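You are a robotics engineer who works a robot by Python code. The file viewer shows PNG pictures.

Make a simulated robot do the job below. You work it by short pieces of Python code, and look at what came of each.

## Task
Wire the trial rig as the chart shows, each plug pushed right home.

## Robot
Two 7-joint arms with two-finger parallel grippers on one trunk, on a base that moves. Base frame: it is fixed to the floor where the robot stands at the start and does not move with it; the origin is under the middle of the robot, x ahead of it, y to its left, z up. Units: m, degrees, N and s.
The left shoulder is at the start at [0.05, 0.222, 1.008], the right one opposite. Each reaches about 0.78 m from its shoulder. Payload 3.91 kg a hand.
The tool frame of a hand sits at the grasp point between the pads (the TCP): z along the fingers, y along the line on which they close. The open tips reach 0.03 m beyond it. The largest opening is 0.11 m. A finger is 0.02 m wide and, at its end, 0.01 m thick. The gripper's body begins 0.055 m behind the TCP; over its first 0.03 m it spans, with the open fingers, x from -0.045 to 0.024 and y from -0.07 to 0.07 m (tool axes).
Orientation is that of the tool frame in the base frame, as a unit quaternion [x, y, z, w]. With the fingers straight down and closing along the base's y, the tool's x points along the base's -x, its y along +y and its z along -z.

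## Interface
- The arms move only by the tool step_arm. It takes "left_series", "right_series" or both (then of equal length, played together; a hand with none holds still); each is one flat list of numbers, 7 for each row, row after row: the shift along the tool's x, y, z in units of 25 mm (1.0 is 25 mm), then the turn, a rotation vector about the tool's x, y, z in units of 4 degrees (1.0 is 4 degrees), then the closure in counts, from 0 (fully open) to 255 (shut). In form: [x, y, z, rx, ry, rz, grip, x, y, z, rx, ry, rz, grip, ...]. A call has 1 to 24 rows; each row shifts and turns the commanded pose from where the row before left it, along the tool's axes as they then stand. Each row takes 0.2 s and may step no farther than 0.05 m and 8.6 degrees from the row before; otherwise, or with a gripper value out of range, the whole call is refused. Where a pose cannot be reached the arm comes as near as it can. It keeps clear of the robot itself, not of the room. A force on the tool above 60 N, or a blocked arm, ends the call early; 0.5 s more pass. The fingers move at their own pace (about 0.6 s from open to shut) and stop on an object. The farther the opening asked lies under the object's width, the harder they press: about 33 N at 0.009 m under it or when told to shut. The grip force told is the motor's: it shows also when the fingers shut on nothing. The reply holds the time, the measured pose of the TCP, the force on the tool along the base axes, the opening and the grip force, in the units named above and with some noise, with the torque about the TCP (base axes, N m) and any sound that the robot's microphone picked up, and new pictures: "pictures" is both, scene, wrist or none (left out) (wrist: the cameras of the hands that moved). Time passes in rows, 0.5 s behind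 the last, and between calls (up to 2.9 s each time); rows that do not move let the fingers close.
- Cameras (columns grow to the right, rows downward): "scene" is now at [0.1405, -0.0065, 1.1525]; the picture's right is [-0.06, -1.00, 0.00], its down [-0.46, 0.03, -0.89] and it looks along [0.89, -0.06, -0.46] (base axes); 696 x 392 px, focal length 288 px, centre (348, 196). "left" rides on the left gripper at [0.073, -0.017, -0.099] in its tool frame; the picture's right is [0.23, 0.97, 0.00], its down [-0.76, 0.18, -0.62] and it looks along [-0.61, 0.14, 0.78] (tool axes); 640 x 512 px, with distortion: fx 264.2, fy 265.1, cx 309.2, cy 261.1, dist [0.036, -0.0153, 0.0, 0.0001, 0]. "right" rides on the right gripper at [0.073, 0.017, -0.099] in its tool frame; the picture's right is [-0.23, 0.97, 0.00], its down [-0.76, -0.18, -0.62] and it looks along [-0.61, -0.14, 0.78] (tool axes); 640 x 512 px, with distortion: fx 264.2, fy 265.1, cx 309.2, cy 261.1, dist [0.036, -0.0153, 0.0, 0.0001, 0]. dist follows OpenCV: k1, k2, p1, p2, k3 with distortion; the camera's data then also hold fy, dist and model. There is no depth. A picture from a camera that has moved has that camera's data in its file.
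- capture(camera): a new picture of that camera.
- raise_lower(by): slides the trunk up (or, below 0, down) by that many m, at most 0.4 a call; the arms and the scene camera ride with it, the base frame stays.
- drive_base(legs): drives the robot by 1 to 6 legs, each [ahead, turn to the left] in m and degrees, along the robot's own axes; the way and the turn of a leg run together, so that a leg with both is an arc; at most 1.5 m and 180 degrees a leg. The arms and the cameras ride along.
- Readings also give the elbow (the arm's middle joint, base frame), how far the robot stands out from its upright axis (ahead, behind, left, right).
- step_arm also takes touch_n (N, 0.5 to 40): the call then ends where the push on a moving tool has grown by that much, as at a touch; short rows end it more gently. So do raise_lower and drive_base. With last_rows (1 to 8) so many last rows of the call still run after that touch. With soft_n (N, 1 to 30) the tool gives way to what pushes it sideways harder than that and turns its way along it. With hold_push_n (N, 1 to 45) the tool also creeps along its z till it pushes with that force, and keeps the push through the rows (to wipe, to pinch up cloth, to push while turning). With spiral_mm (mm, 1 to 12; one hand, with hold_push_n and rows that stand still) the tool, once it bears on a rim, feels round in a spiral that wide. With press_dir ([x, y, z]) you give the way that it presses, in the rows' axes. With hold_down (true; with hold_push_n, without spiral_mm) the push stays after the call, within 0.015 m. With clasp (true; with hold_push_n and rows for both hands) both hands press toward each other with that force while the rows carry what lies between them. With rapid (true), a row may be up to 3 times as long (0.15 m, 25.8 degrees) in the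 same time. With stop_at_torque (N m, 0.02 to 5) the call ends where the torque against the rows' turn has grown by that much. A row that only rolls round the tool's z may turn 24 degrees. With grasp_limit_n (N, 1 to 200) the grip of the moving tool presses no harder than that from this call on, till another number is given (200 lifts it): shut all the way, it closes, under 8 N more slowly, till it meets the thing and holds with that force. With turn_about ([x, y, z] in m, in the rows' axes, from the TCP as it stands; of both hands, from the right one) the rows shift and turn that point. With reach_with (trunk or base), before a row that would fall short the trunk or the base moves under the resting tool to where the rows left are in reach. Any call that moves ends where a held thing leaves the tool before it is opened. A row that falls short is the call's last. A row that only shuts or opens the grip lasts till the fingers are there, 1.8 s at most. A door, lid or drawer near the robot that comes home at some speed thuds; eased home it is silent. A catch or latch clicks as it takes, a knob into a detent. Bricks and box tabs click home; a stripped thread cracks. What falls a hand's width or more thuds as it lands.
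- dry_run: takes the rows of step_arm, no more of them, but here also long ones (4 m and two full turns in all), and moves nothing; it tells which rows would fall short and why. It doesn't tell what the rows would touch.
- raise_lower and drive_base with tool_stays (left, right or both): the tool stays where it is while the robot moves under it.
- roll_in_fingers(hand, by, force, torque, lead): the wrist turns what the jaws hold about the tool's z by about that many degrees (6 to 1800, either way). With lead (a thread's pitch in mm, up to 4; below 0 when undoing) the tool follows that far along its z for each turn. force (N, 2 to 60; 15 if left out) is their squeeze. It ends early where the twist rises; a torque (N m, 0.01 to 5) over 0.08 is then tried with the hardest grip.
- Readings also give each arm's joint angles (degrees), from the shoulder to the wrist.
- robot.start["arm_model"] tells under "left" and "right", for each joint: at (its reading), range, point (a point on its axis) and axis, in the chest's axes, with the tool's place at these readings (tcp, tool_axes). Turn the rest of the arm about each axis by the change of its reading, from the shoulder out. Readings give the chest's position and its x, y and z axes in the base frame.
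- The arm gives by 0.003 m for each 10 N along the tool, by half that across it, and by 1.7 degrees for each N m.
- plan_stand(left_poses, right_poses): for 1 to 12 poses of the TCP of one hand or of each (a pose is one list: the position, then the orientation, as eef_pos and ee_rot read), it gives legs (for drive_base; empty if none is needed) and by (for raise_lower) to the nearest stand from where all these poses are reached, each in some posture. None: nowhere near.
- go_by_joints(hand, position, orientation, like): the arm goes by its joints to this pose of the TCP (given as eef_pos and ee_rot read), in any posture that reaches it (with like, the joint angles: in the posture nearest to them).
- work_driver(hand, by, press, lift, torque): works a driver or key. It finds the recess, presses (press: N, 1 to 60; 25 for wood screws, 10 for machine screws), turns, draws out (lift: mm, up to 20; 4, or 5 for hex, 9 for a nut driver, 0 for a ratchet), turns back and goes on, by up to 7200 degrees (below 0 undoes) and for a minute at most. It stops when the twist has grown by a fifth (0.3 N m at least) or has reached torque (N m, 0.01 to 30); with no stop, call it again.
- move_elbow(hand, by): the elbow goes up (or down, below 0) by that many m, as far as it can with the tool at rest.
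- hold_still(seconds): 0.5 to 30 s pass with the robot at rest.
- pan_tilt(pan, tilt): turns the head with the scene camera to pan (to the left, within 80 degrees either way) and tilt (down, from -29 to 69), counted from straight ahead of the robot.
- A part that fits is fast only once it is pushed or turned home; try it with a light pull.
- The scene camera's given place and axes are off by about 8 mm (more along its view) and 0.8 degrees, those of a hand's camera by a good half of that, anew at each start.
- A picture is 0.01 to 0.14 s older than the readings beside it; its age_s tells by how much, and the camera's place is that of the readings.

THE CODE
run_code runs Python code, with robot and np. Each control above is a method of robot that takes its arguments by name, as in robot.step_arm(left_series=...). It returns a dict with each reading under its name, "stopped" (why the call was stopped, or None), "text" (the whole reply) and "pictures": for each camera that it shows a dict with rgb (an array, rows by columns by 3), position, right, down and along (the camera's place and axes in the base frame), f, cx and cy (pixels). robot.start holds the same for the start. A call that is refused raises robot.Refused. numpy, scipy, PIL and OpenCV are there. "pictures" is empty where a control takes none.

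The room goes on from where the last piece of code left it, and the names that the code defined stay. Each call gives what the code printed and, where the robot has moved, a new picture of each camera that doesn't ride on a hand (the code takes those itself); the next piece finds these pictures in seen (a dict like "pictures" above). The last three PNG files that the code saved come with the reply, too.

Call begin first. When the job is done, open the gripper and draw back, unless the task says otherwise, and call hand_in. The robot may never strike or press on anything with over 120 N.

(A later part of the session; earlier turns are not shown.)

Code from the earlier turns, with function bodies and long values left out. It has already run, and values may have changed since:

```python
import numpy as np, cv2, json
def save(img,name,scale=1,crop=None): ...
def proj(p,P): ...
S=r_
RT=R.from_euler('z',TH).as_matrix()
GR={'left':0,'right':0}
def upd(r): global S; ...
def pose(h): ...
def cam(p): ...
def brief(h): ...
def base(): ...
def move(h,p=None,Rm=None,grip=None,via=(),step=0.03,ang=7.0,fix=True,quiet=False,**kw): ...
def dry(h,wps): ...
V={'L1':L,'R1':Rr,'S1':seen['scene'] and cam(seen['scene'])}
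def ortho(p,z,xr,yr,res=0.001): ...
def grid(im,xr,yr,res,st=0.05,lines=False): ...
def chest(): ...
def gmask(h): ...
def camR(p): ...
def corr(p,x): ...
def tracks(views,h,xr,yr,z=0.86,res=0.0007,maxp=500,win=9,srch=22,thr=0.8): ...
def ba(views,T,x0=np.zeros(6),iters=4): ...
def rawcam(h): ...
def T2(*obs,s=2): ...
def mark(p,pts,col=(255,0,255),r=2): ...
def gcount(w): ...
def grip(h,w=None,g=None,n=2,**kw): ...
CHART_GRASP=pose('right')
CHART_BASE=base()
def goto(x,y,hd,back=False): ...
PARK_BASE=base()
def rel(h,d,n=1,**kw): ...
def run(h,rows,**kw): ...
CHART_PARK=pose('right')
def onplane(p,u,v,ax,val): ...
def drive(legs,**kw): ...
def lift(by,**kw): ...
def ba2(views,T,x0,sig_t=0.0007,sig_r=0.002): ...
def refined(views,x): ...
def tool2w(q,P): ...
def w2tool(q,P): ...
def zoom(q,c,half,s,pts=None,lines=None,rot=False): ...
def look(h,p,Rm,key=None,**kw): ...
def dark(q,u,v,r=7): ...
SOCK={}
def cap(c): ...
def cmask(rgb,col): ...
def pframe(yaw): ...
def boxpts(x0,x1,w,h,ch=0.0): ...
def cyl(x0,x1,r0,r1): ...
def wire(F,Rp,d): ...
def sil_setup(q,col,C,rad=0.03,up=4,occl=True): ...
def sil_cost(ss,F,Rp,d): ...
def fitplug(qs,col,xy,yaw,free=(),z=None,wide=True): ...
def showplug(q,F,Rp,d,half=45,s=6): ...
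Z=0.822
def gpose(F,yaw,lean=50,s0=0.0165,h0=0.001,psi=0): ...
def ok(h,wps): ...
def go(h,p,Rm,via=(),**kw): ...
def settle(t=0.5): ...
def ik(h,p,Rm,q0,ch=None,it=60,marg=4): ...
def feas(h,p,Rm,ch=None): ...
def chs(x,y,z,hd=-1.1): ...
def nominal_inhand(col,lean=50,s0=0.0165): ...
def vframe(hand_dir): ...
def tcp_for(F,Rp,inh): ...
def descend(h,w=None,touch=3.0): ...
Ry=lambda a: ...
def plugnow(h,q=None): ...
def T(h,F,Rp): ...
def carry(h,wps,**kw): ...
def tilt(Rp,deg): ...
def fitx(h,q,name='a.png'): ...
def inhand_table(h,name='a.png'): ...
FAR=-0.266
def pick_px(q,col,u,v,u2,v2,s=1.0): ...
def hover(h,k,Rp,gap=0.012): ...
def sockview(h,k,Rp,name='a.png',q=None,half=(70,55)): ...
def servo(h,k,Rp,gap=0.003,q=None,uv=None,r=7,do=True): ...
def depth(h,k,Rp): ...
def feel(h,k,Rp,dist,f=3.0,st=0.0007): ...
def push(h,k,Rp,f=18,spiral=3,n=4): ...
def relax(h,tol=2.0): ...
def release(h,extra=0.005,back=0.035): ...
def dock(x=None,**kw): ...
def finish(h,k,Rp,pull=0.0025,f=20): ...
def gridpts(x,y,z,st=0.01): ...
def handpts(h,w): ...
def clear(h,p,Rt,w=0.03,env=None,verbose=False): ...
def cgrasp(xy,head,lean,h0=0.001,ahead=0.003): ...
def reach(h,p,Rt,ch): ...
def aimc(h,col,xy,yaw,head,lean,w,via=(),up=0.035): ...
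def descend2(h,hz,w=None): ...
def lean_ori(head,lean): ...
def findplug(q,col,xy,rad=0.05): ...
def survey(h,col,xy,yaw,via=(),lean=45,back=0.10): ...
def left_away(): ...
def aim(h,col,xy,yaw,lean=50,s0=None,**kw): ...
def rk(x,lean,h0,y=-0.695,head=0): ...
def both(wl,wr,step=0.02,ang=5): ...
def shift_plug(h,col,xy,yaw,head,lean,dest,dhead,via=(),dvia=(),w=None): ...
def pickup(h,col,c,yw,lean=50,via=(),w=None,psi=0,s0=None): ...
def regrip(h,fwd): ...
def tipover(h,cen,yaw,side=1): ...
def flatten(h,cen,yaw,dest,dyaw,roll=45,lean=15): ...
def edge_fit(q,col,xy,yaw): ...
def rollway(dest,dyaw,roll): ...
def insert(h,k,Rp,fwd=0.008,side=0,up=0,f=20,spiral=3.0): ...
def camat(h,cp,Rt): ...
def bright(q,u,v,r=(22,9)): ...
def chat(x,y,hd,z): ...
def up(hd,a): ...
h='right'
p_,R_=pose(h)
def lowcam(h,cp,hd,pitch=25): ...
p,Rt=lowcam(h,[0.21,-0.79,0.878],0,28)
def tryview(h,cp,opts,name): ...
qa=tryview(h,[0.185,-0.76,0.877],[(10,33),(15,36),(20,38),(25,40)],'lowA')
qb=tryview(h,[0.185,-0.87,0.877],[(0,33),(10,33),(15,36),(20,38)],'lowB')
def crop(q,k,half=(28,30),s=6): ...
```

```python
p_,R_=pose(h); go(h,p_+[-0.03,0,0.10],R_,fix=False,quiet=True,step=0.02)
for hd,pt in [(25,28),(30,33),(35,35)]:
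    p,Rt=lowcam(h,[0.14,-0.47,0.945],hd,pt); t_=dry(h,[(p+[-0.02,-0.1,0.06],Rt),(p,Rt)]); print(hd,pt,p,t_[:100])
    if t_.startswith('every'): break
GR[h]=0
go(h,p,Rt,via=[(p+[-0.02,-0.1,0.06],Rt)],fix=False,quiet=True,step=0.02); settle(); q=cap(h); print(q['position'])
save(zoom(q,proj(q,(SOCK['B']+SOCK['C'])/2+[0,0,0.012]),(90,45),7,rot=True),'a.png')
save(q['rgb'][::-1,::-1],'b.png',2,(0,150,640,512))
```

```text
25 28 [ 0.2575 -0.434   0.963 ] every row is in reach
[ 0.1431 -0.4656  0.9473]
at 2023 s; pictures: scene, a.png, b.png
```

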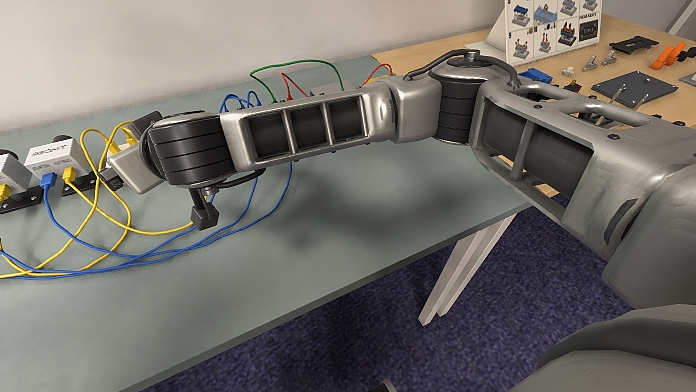

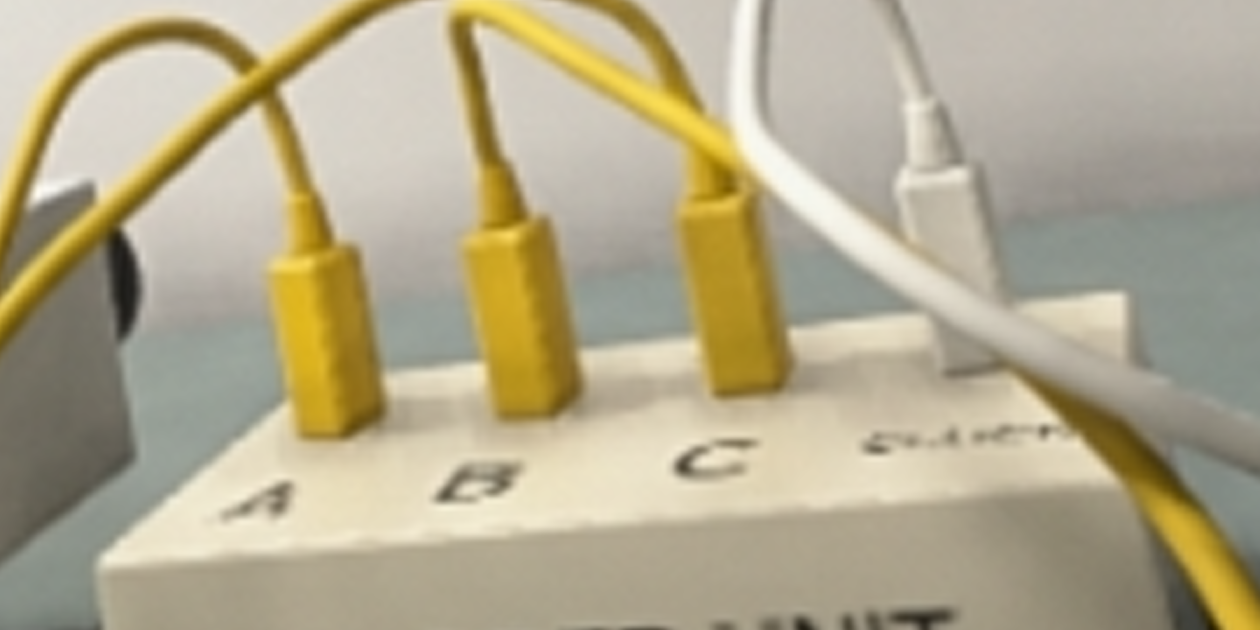

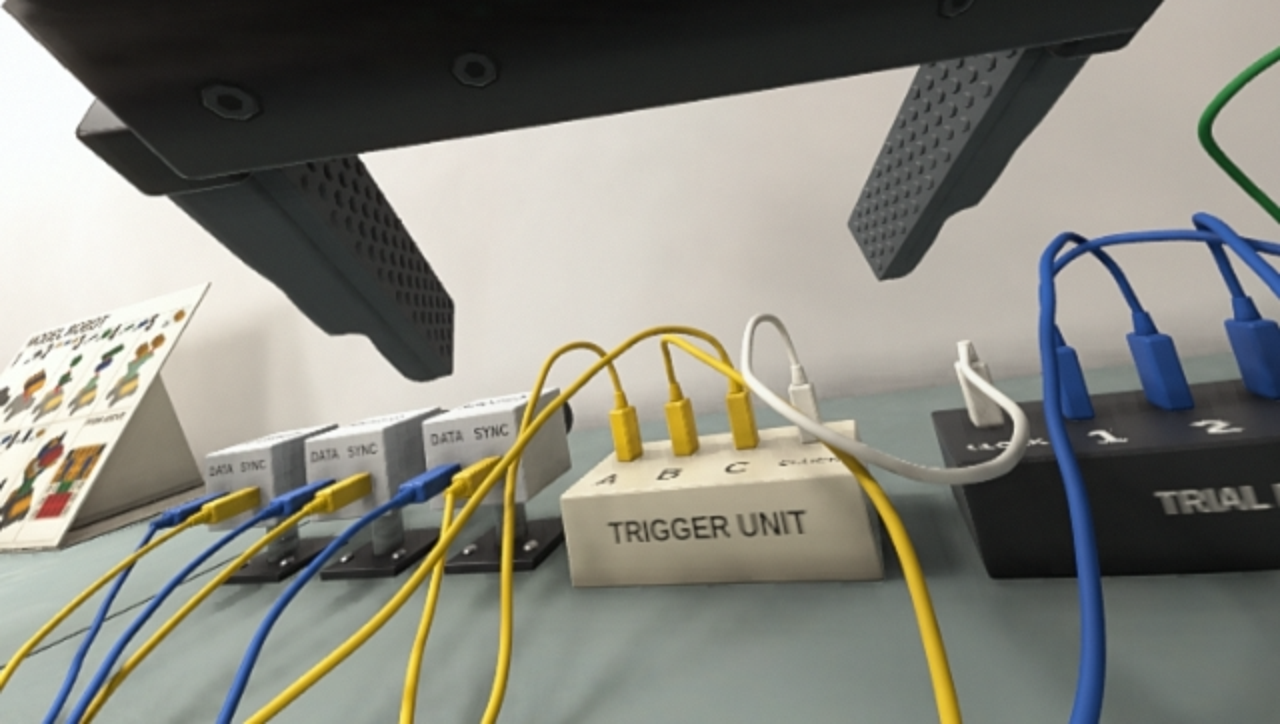

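```python
p_,R_=pose(h); go(h,p_+[-0.03,-0.08,0.10],R_,fix=False,quiet=True,step=0.02)
for hd in (130,90,45): pass
print(brief(h))
p,Rt=camat(h,[0.17,-0.45,1.20],lean_ori(180,0))
print(dry(h,[(p,Rt)]))
go(h,p,Rt,fix=False,quiet=True); settle(); q=cap(h); V['loops']=q
FOOT=np.array([(0.105,-0.319),(0.223,-0.333),(0.178,-0.75),(0.06,-0.737),(0.105,-0.319)])
def footview(q,name='a.png',foot=FOOT):
    xr=(0.0,0.48); yr=(-0.80,-0.10); res=0.0005; im=grid(ortho(q,Z+0.003,xr,yr,res),xr,yr,res,0.05,False); im=np.array(im).copy()
    pts=np.c_[(yr[1]-foot[:,1])/res,(xr[1]-foot[:,0])/res].astype(np.int32); cv2.polylines(im,[pts],False,(255,0,255),1); save(im,name)
footview(q)
```

```text
right p=[ 0.2291 -0.5138  1.0634] z=[ 0.8022  0.3684 -0.4698] y=[-0.4198  0.9076 -0.0053] F=[0.5678 0.1325 0.7   ] open=0.1096 gf=0.0 q=[86.8, 32.0, -79.1, 119.6, -143.4, 70.2, -113.1] elb=[ 0.0368 -0.8681  1.1042]
every row is in reach
at 2028 s; pictures: scene, a.png
```

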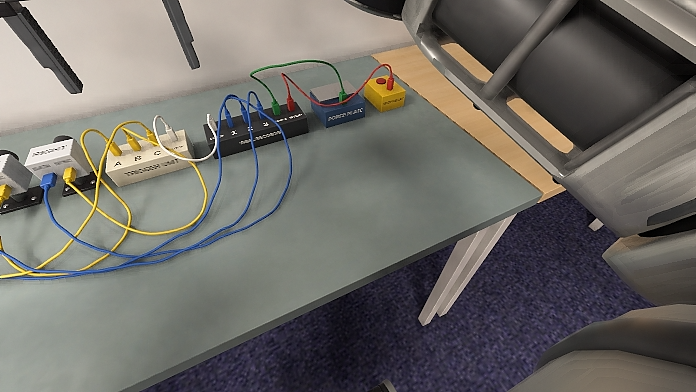

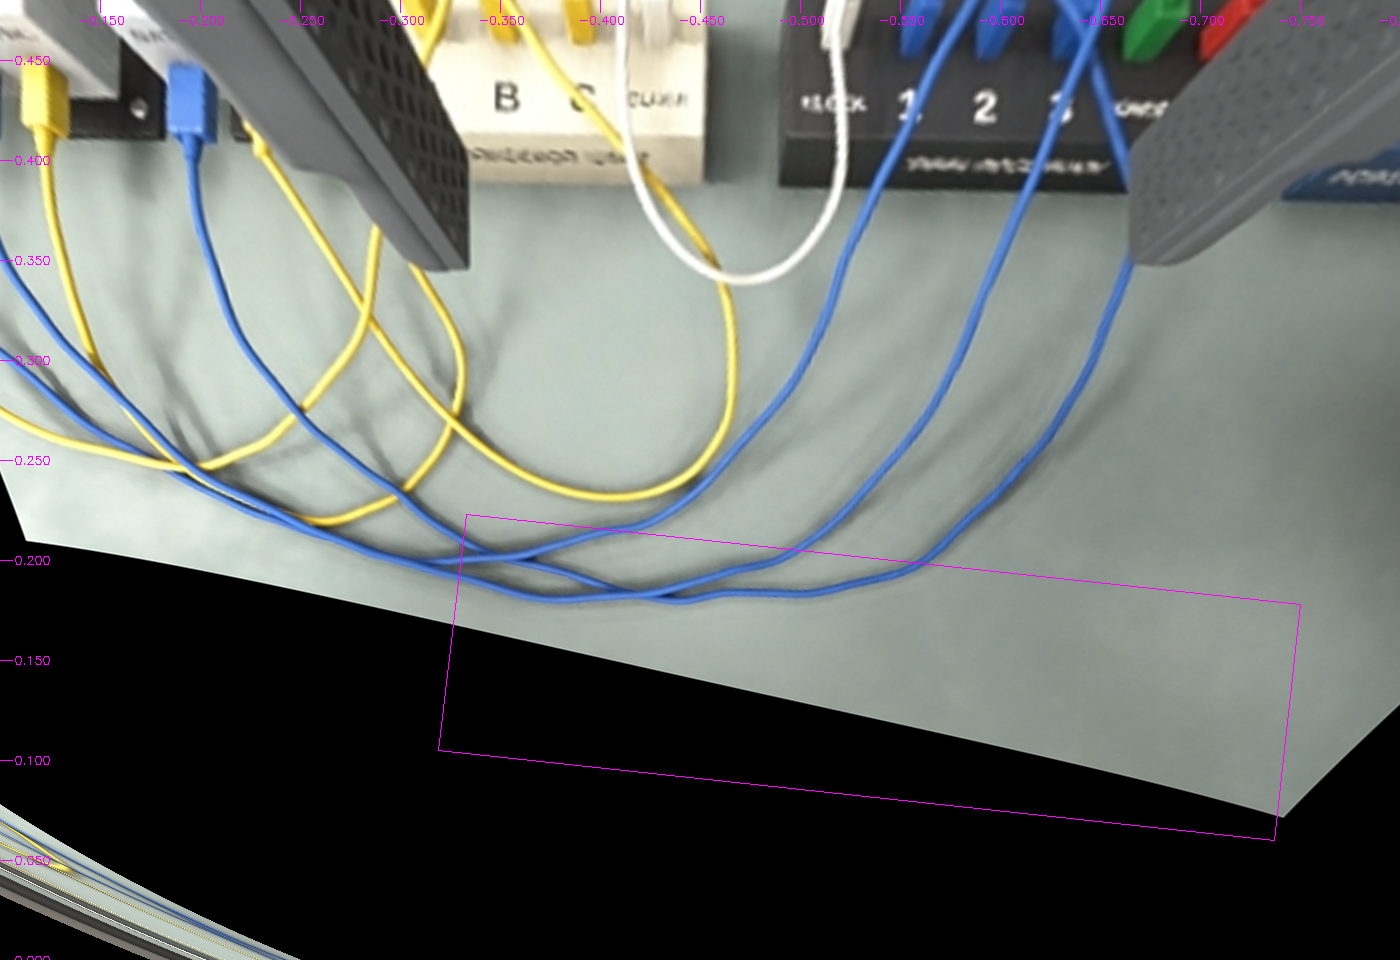

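```python
def rake(h,y,x0,x1,w=0.10):
    Rt=lean_ori(180,0); GR[h]=gcount(w); z=Z+0.0295+0.0005
    go(h,[x0,y,z+0.02],Rt,via=[(np.array([x0,y,z+0.07]),Rt)],quiet=True,step=0.02)
    r=move(h,[x0,y,z-0.003],Rt,step=0.002,touch_n=3,quiet=True,fix=False); rel(h,[0,0,0.0012]); settle(); p0=pose(h)[0]; print('z',p0[2]-Z-0.0295,np.array(S[h+'_mean force'])@RT)
    r=rel(h,[x1-x0,0,0],n=20,touch_n=5); settle(); print(pose(h)[0],np.array(S[h+'_mean force'])@RT)
    rel(h,[-0.03,0,0.002],n=5); rel(h,[-0.02,0,0.06],n=4)
print(dry(h,[(np.array([0.14,-0.41,0.92]),lean_ori(180,0)),(np.array([0.14,-0.41,0.852]),lean_ori(180,0)),(np.array([0.24,-0.41,0.852]),lean_ori(180,0))]))
rake(h,-0.41,0.145,0.235)
p,Rt=camat(h,[0.15,-0.45,1.20],lean_ori(180,0)); GR[h]=0; go(h,p,Rt,fix=False,quiet=True); settle(); q=cap(h); footview(q)
```

```text
every row is in reach
z -0.0012000000000000066 [ 0.0492 -0.022   0.54  ]
[ 0.2336 -0.4126  0.8522] [ 0.1578  0.139  -0.25  ]
at 2045 s; pictures: scene, a.png
```

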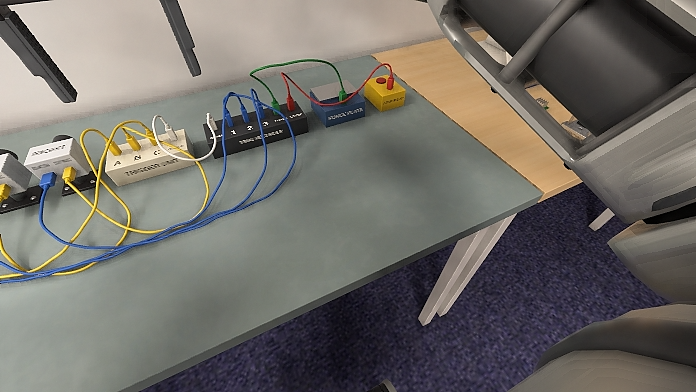

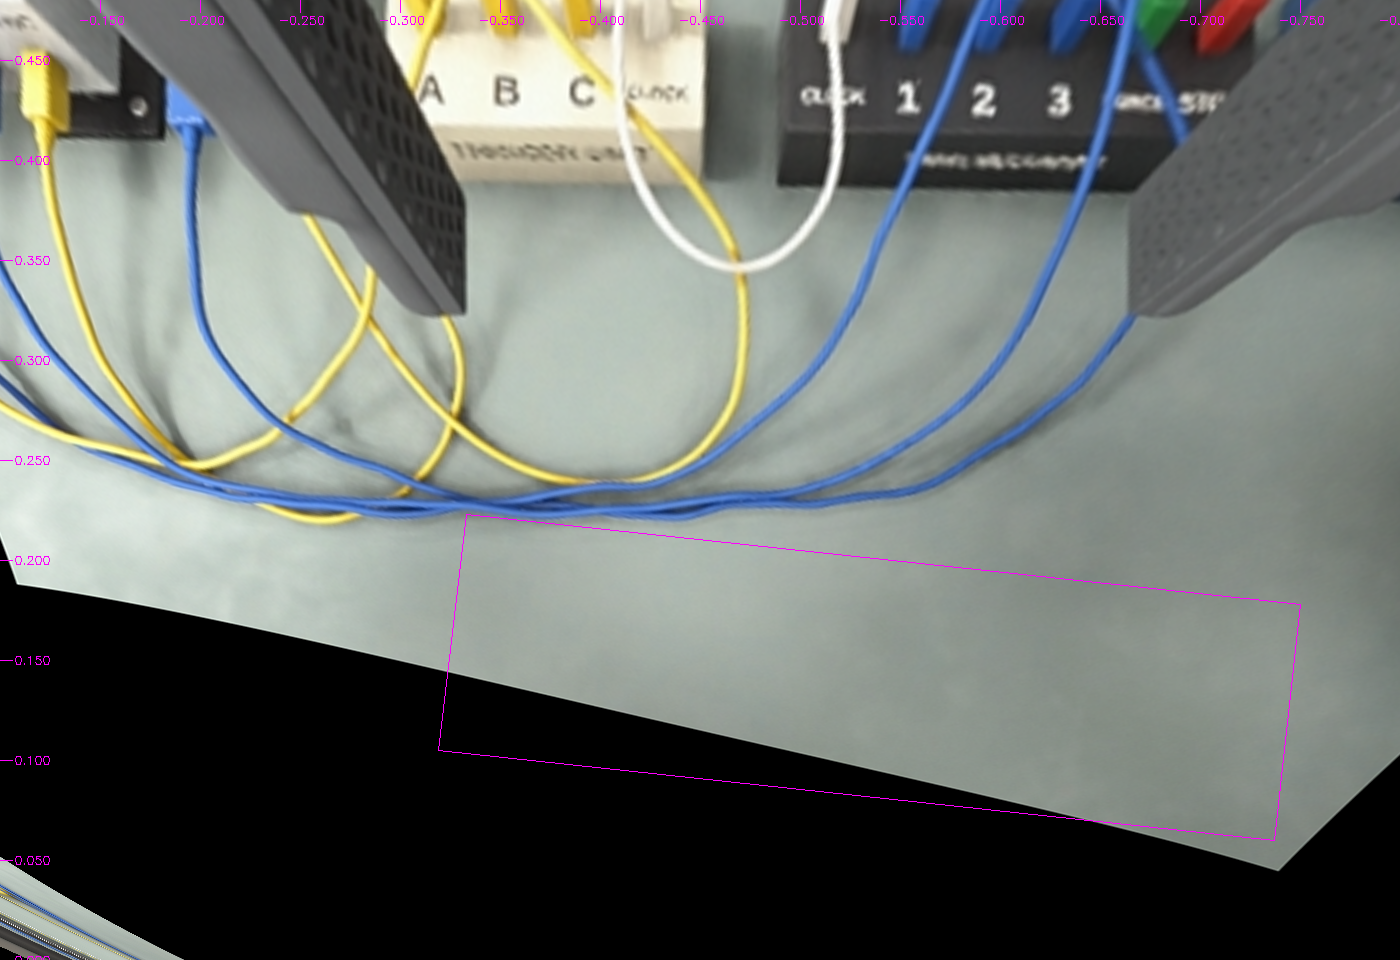

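```python
rake(h,-0.385,0.18,0.25,w=0.085)
p,Rt=camat(h,[0.15,-0.45,1.20],lean_ori(180,0)); GR[h]=0; go(h,p,Rt,fix=False,quiet=True); settle(); q=cap(h); footview(q)
print(CHART_GRASP); print(CHART_BASE); print(CHART_PARK); print(PARK_BASE)
```

```text
!! stopped in row 12 (right hand): the force on the tool changed by as much as was asked; the commanded pose now lies on the row's line, as far along as the tool got []
z -0.0009999999999999176 [ 0.0258 -0.156  -0.21  ]
[ 0.2488 -0.3878  0.8504] [-1.0365  0.1931  1.42  ]
(array([ 0.1606, -0.5332,  1.1112]), array([[ 0.1135,  0.9595, -0.2579],
       [ 0.9935, -0.1107,  0.0254],
       [-0.0041, -0.2591, -0.9658]]))
(array([-0.2536, -0.3708]), np.float64(0.10000000000000142), 1.2071)
(array([0.2663, 0.587 , 1.1125]), array([[-0.9997,  0.0243, -0.0034],
       [ 0.0243,  0.964 , -0.2648],
       [-0.0031, -0.2648, -0.9643]]))
(array([-0.34  ,  0.5381]), np.float64(45.00000000000001), 1.2092)
at 2063 s; pictures: scene, a.png
```

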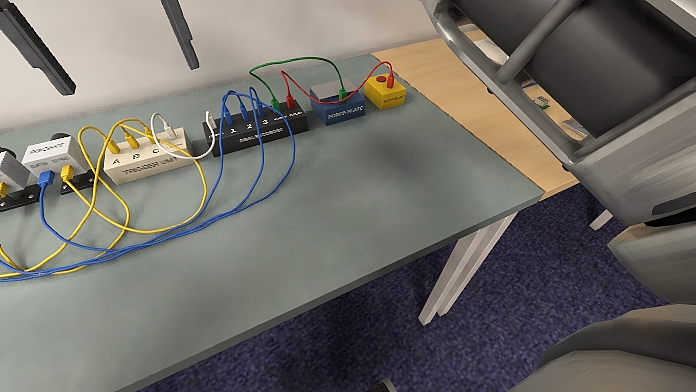

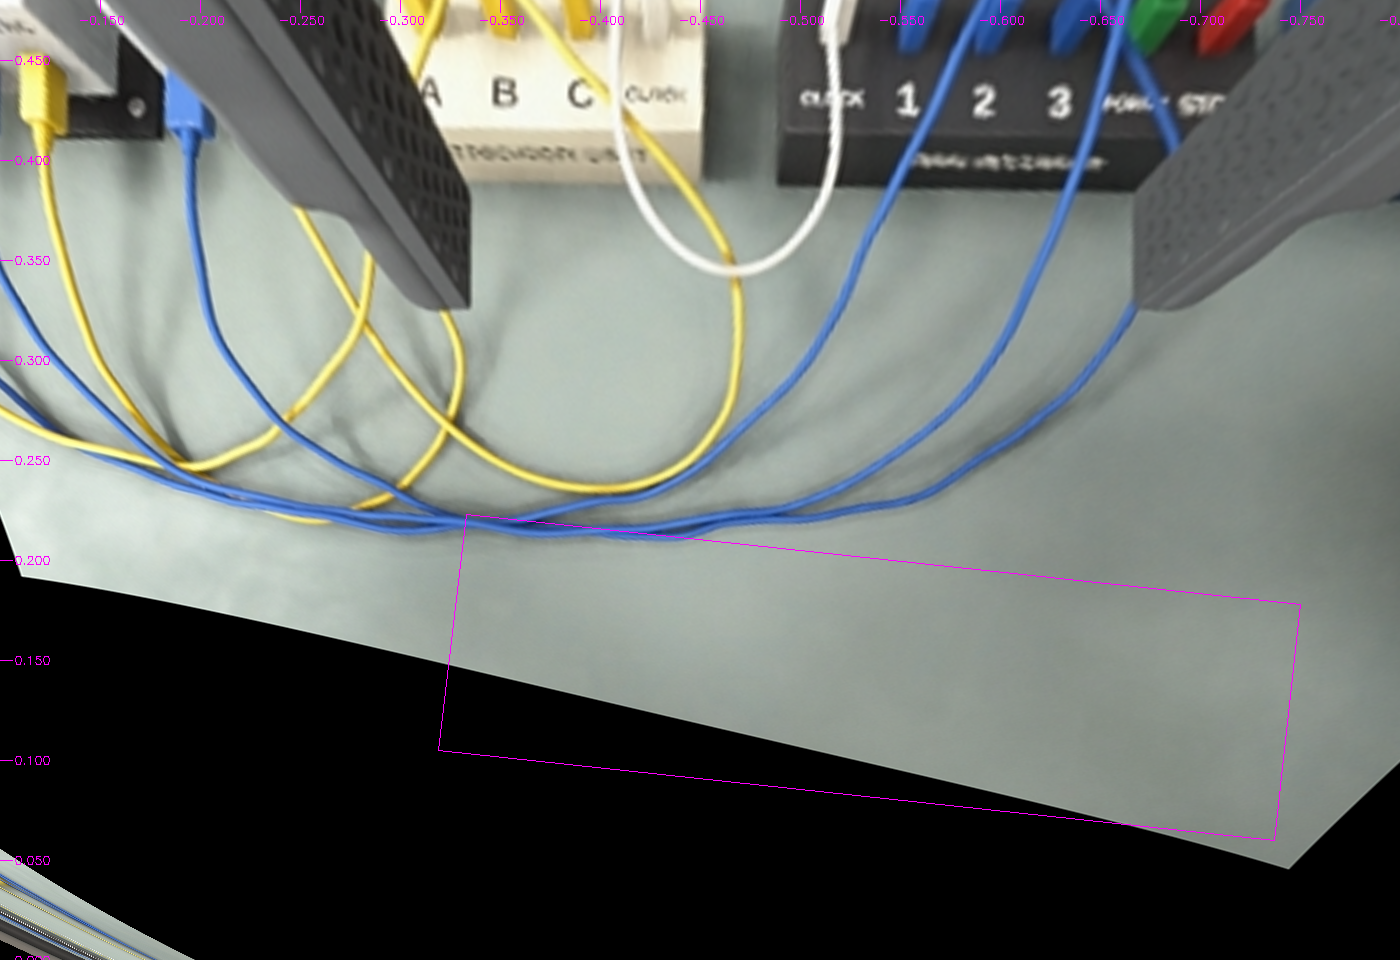

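```python
lift(1.21-base()[2])
(bx,by),bh,_=base(); Rb=pframe(bh); B=np.array([bx,by,0])
Rrel=pframe(-45)@CHART_PARK[1]
GR['right']=gcount(0.05)
go('right',B+Rb@[0.42,-0.33,1.26],Rb@Rrel,fix=False)
go('left',B+Rb@[0.33,0.30,1.26],Rb@lean_ori(20,15),fix=False)
upd(robot.pan_tilt(pan=0,tilt=35))
goto(-0.63,-0.38,60,back=True)
```

```text
chest z 1.2062 [-0.2677 -0.495 ] []
right p=[ 0.1464 -0.8326  1.2602] z=[-0.193  -0.174  -0.9656] y=[ 0.7106  0.6538 -0.2599] F=[ 0.6463  0.6263 -0.1   ] open=0.0503 gf=0.1 q=[140.2, 43.4, -123.1, 79.4, -61.5, 115.7, -106.4] elb=[-0.0722 -0.915   1.3778]
left p=[ 0.0661 -0.2005  1.2596] z=[ 0.2452  0.088  -0.9655] y=[ 0.3257 -0.9455 -0.0035] F=[-0.3524  0.0763 -0.1   ] open=0.11 gf=0.0 q=[150.0, 67.4, -107.4, 118.0, -66.4, 108.2, 69.9] elb=[-0.1374 -0.0084  1.3228]
(array([-0.6375, -0.3806]), np.float64(59.699999999999996), 1.2091) None
at 2078 s; pictures: scene
```

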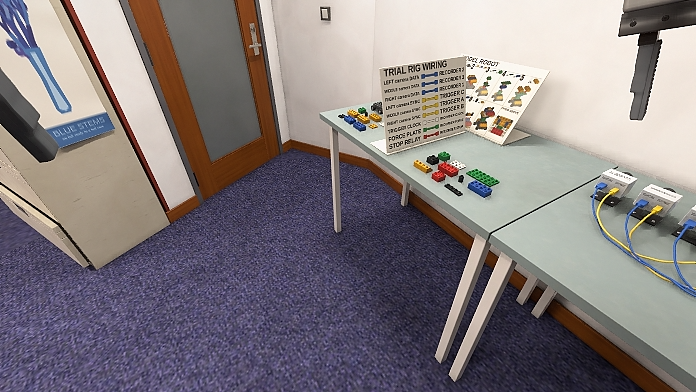

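```python
goto(-0.62,0.255,45); print(brief('right')); print(brief('left'))
save(cam(robot.capture(camera='scene')['pictures']['scene']),'a.png',2)
```

```text
(array([-0.6182,  0.2577]), np.float64(46.9), 1.2082) None
right p=[-0.0917  0.3417  1.2587] z=[ 0.0035 -0.261  -0.9653] y=[-0.0156  0.9652 -0.261 ] F=[-0.3791 -1.6206 -0.4   ] open=0.0503 gf=0.1 q=[140.0, 43.5, -122.8, 79.5, -61.7, 115.8, -106.3] elb=[-0.1765  0.1229  1.3742]
left p=[-0.6157  0.7024  1.2586] z=[ 0.1015  0.2431 -0.9647] y=[ 0.9221 -0.3869 -0.0005] F=[ 0.348  -0.3591 -0.1   ] open=0.11 gf=0.0 q=[149.6, 67.6, -107.0, 118.2, -66.6, 108.1, 69.9] elb=[-0.8956  0.6802  1.3221]
at 2085 s; pictures: scene, a.png
```

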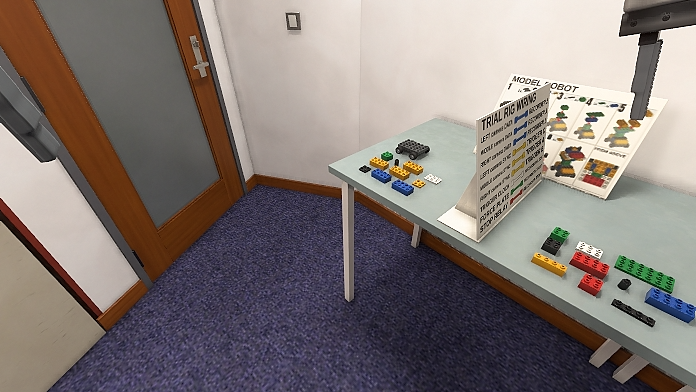

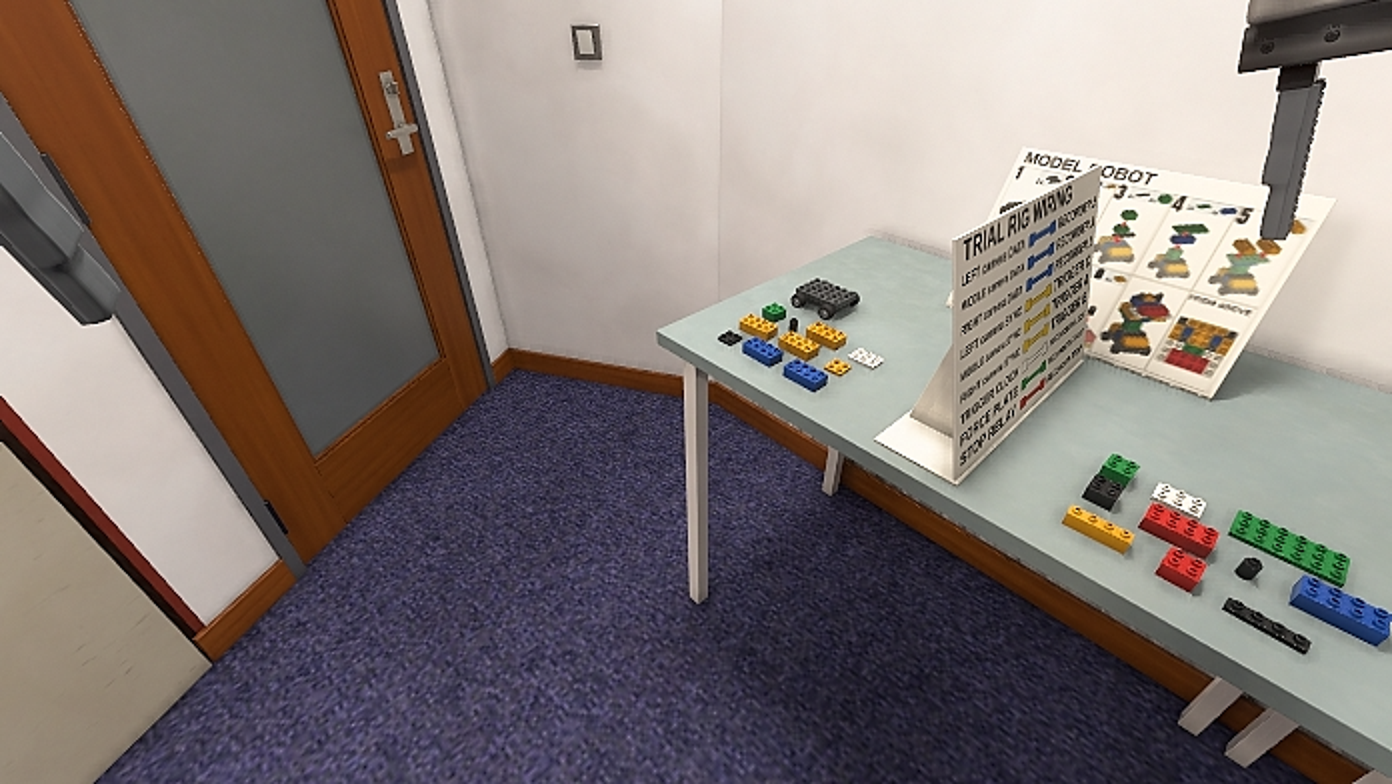

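```python
drive([[0,-1.9],[0.395,0]]); upd(robot.pan_tilt(pan=-35,tilt=35))
h='right'; pP,RP=CHART_PARK
go(h,pP-RP[:,2]*0.075,RP,via=[(pP-RP[:,2]*0.13,RP)],step=0.015); settle(); q=cap(h); V['chartA']=q
top=np.array([pP+RP[:,0]*s-RP[:,2]*0.013 for s in (-0.2,-0.1,0,0.05,0.1,0.2)])
save(zoom(q,(320,200),(320,200),2,lines=[top[:5]],pts=top[2:3]),'a.png')
qs=cam(robot.capture(camera='scene')['pictures']['scene']); save(zoom(qs,proj(qs,pP+[0,0,-0.1]),(170,130),3.5,lines=[top]),'b.png')
```

```text
base [-0.3397  0.5395] 44.9 1.2093 dt 2.9 []
right p=[0.267  0.6042 1.1869] z=[-0.004  -0.2664 -0.9639] y=[ 0.0223  0.9636 -0.2664] F=[ 0.2761 -0.4287 -0.3   ] open=0.0503 gf=0.1 q=[129.6, 44.4, -126.2, 70.9, -69.5, 107.1, -116.5] elb=[0.1225 0.4027 1.3456]
at 2094 s; pictures: scene, a.png, b.png
```

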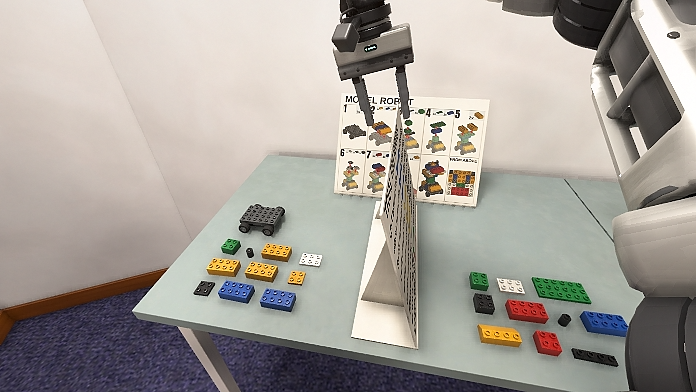

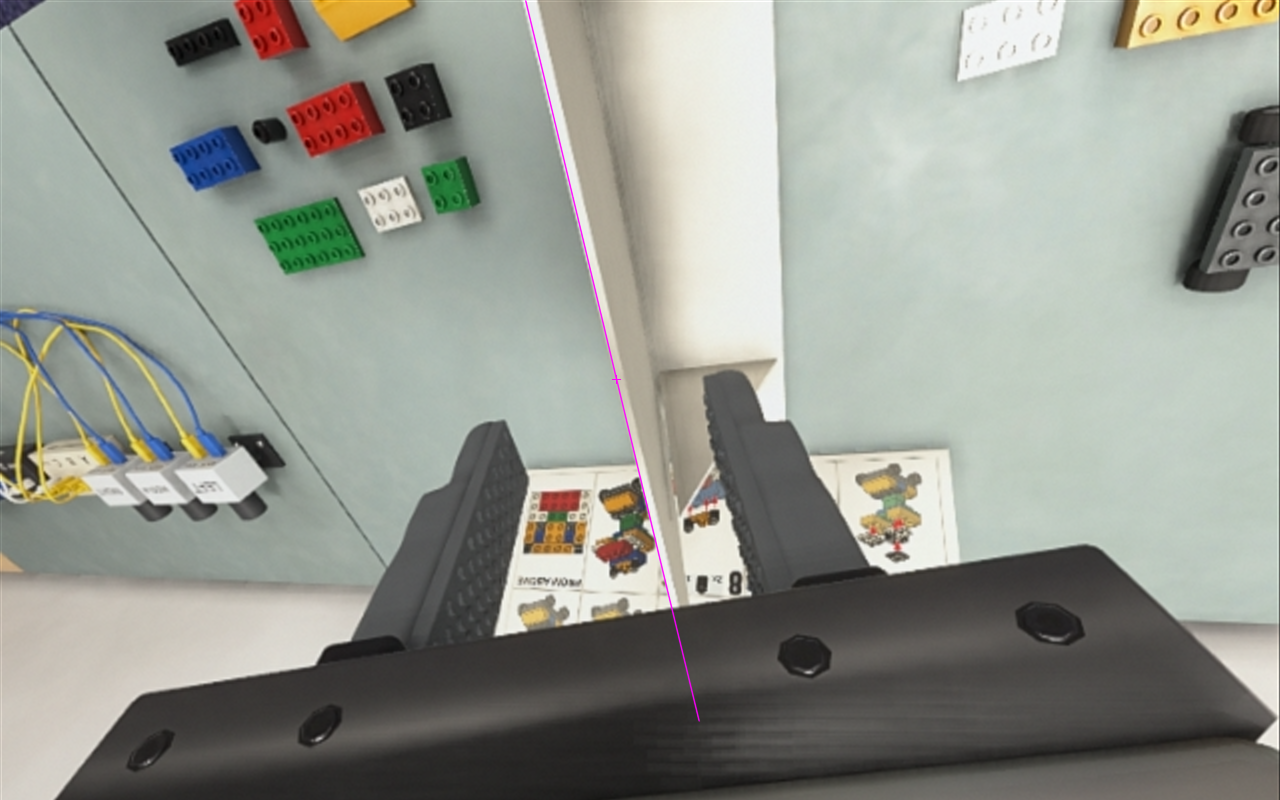

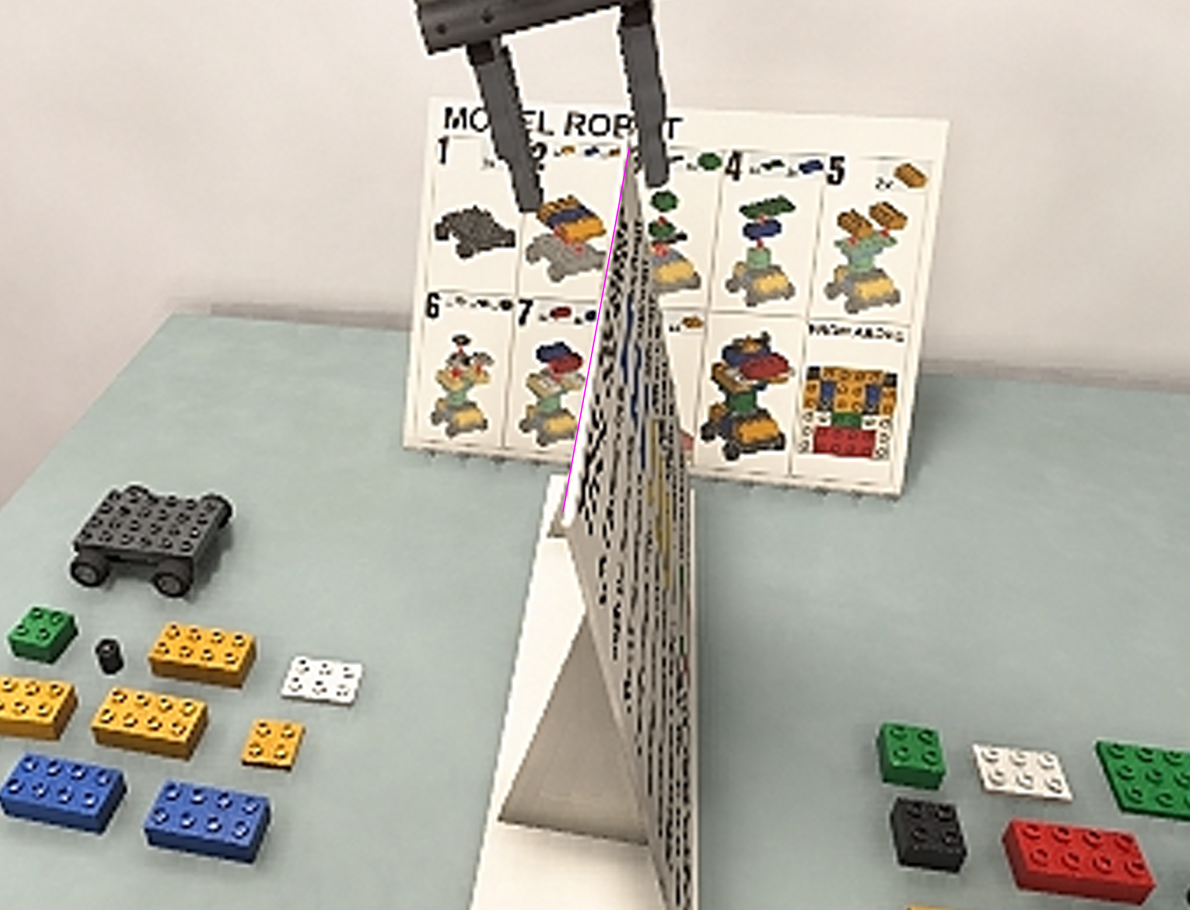

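```python
grip(h,0.035)
r=move(h,pP,RP,step=0.005,touch_n=3); assert not r['stopped']
settle(); print('before',np.array(S[h+'_mean force'])@RT)
grip(h,0.012,n=3); grip(h,0.0,n=5); settle(); print(brief(h),np.array(S[h+'_mean force'])@RT, np.array(S[h+'_moment'])@RT)
PG=pose(h)
r=rel(h,[0,0,0.02],n=6); settle(); print(brief(h),np.array(S[h+'_mean force'])@RT, np.array(S[h+'_moment'])@RT)
```

```text
right p=[0.267  0.5888 1.1134] z=[ 0.0024 -0.2635 -0.9647] y=[ 0.034   0.9641 -0.2632] F=[ 0.8373 -0.7203 -0.2   ] open=0.0354 gf=0.0 q=[125.8, 50.3, -129.4, 80.3, -72.9, 98.1, -112.3] elb=[0.1327 0.384  1.3188]
before [ 0.054  -0.6161 -0.12  ]
right p=[0.2671 0.5884 1.1133] z=[ 0.0022 -0.2609 -0.9654] y=[ 0.0276  0.965  -0.2607] F=[ 1.0394 -1.36    0.3   ] open=0.0031 gf=33.2 q=[125.8, 50.5, -129.3, 80.4, -72.9, 98.0, -112.6] elb=[0.1309 0.381  1.318 ] [-0.0364 -0.9683  0.34  ] [0.064  0.0202 0.05  ]
right p=[0.2665 0.5893 1.1325] z=[ 0.0027 -0.259  -0.9659] y=[ 0.0303  0.9655 -0.2588] F=[ 0.0696 -0.0718 -2.9   ] open=0.0031 gf=32.8 q=[127.3, 49.8, -128.3, 78.8, -72.3, 100.7, -113.3] elb=[0.1302 0.3846 1.3248] [-0.017  -0.1836 -2.65  ] [ 0.064   0.0202 -0.02  ]
at 2104 s; pictures: scene
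```

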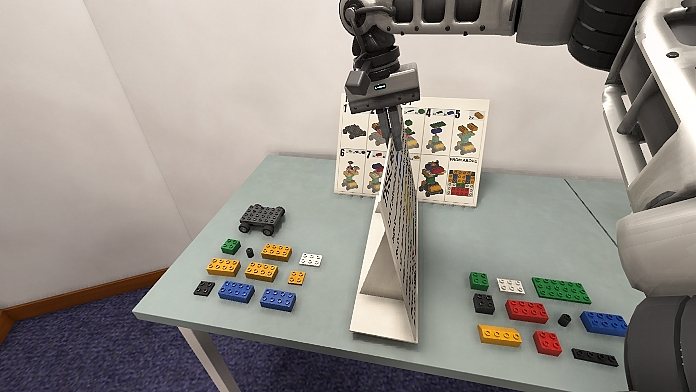

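```python
r=rel(h,[0,0,0.075],n=10)
drive([[-0.40,0]]); print(brief(h))
(bx,by),bh,_=base(); Rb=pframe(bh); B=np.array([bx,by,0])
pG,RG=CHART_GRASP; relp=pG-np.r_[CHART_BASE[0],0]
go(h,B+Rb@(relp+[0,0,0.095]),Rb@RG,fix=False,step=0.012,ang=3); settle(); print(np.array(S[h+'_mean force'])@RT, np.array(S[h+'_moment'])@RT)
upd(robot.pan_tilt(pan=-15,tilt=35))
```

```text
base [-0.6256  0.2494] 45.6 1.2087 dt 2.7 []
right p=[-0.0212  0.3053  1.2076] z=[ 0.0023 -0.2582 -0.9661] y=[ 0.0194  0.9659 -0.2581] F=[-0.7203 -0.8373 -3.    ] open=0.0031 gf=33.4 q=[133.1, 45.7, -126.9, 71.0, -69.5, 109.6, -117.7] elb=[-0.1691  0.1085  1.3506]
right p=[-0.2199  0.4326  1.2068] z=[-0.1964 -0.1669 -0.9662] y=[ 0.7487  0.6108 -0.2577] F=[-0.4264 -0.1347 -3.    ] open=0.0031 gf=32.5 q=[135.4, 29.5, -122.9, 86.4, -40.0, 97.0, -38.9] elb=[-0.1963  0.1763  1.3931]
[-0.1302 -0.1818 -2.63  ] [ 0.0629 -0.0505 -0.02  ]
at 2116 s; pictures: scene
```

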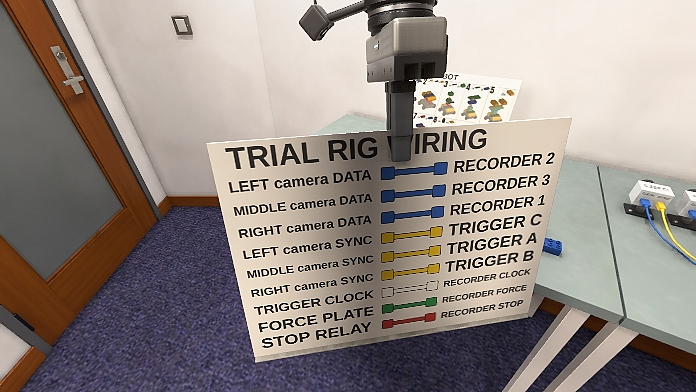

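```python
goto(-0.63,-0.372,0,back=True); print(brief(h)); upd(robot.pan_tilt(pan=-15,tilt=42))
```

```text
(array([-0.6171, -0.3777]), np.float64(-1.6000000000000014), 1.2087) None
right p=[-0.2098 -0.5497  1.2084] z=[-0.2562  0.0316 -0.9661] y=[ 0.9561 -0.1385 -0.2581] F=[-0.9136  0.3679 -1.2   ] open=0.0031 gf=32.8 q=[135.4, 29.6, -122.8, 86.4, -40.1, 97.1, -38.8] elb=[-0.3809 -0.7395  1.3915]
at 2127 s; pictures: scene
```

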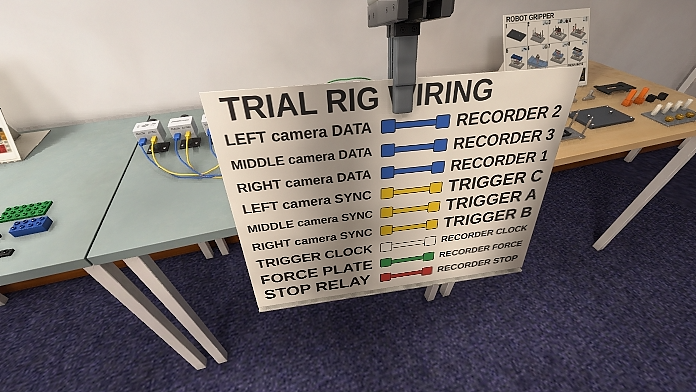

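```python
drive([[0,1.6],[0.34,0]])
RGn=pframe(3)@RG; pGn=pG+np.array([-0.015,0,0.002])
go(h,pGn+[0,0,0.025],RGn,via=[(pGn+[0,0,0.09],RGn)],step=0.008,ang=3,touch_n=4); settle(); print(np.array(S[h+'_mean force'])@RT)
p,Rt=camat('left',[0.20,-0.16,1.22],lean_ori(-60,30)); print(p,dry('left',[(p,Rt)]))
```

```text
base [-0.2882 -0.3772] -0.8 1.2113 dt 2.7 []
right p=[ 0.1464 -0.5329  1.1398] z=[-0.2652  0.0135 -0.9641] y=[ 0.9625 -0.0555 -0.2656] F=[-0.137  0.285 -2.2  ] open=0.0031 gf=33.4 q=[127.0, 27.4, -124.1, 86.5, -44.8, 89.6, -42.5] elb=[-0.0146 -0.7249  1.3648]
[ 0.4148 -0.155  -2.52  ]
[ 0.1784 -0.1566  1.0978] every row is in reach
at 2136 s; pictures: scene
```

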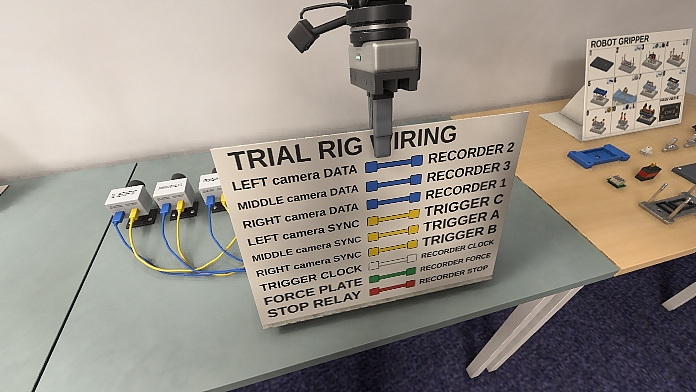

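```python
p,Rt=camat('left',[0.225,-0.14,1.20],lean_ori(-75,35))
go('left',p,Rt,fix=False); settle(); q=cap('left')
L=[np.c_[FOOT,np.full(5,Z)]]
save(zoom(q,(320,200),(320,200),2,lines=L),'a.png')
```

```text
left p=[ 0.2074 -0.143   1.0766] z=[ 0.1461 -0.5574 -0.8173] y=[-0.9655 -0.2604  0.005 ] F=[0.0022 0.1414 0.2   ] open=0.11 gf=0.1 q=[105.3, 61.6, -106.8, 93.2, -56.0, 62.5, -51.4] elb=[-0.0754  0.0918  1.2459]
at 2139 s; pictures: scene, a.png
```

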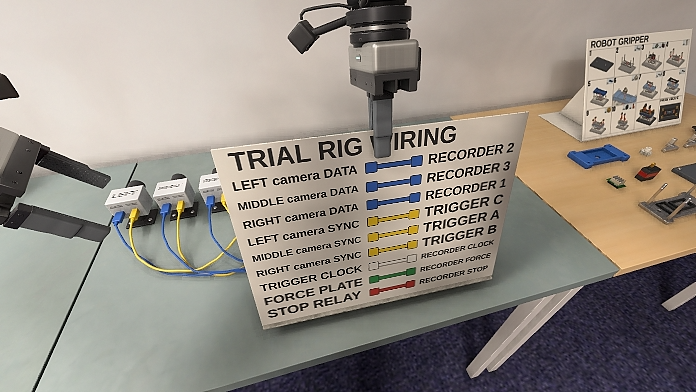

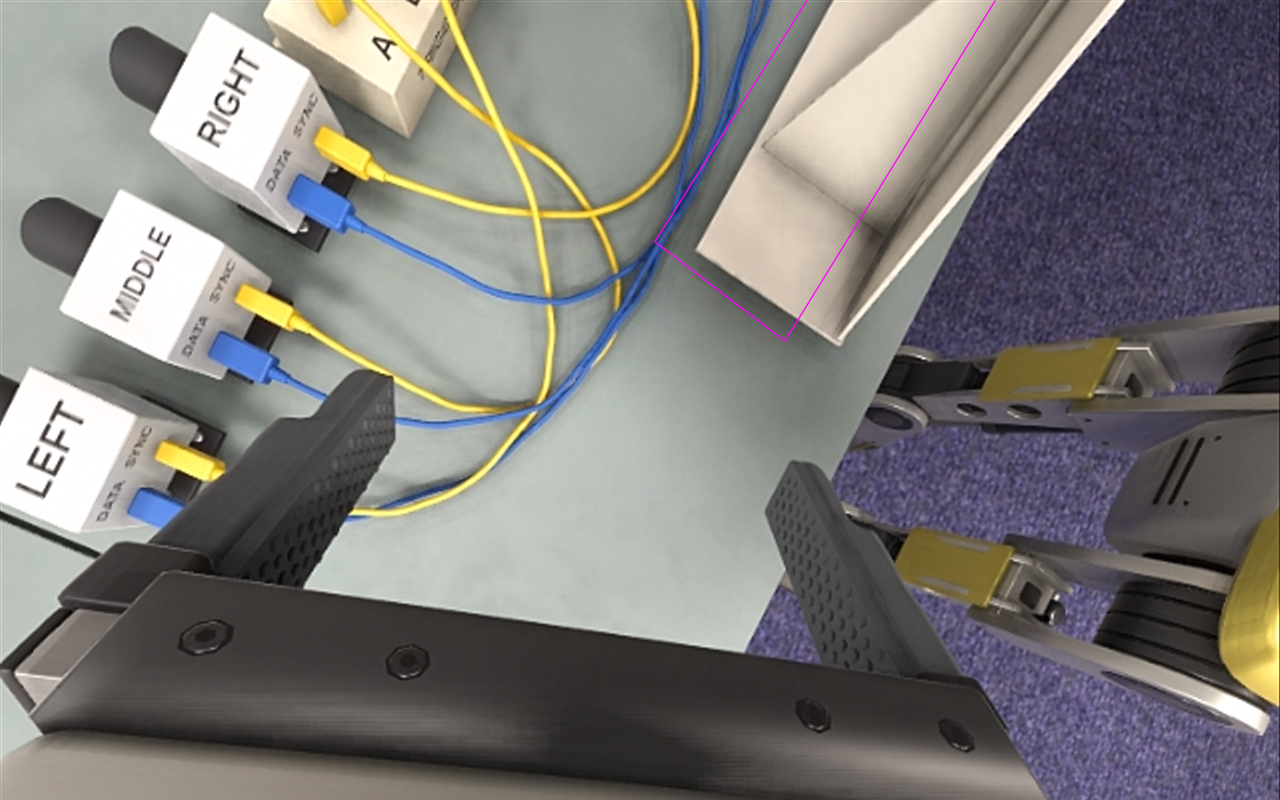

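```python
go(h,pGn+[0.005,0,0.008],RGn,step=0.004,touch_n=3)
r=rel(h,[0,0,-0.016],n=16,touch_n=2.5); settle(); print(pose(h)[0]-pG,np.array(S[h+'_mean force'])@RT, np.array(S[h+'_moment'])@RT)
q=cap('left'); save(zoom(q,(350,120),(160,110),4,lines=L),'a.png')
```

```text
right p=[ 0.1504 -0.5341  1.1214] z=[-0.2533  0.0096 -0.9673] y=[ 0.9657 -0.0571 -0.2534] F=[-0.1547 -0.8462 -2.9   ] open=0.0031 gf=32.8 q=[125.1, 27.5, -124.7, 87.2, -46.7, 87.2, -42.4] elb=[-0.0121 -0.7269  1.3581]
  !! stopped in row 11 (right hand): the force on the tool changed by as much as was asked; the commanded pose now lies on the row's line, as far along as the tool got []
[-0.0113 -0.0007  0.0022] [-0.1124 -0.4013 -1.72  ] [-0.2846 -0.1087  0.08  ]
at 2144 s; pictures: scene, a.png
```

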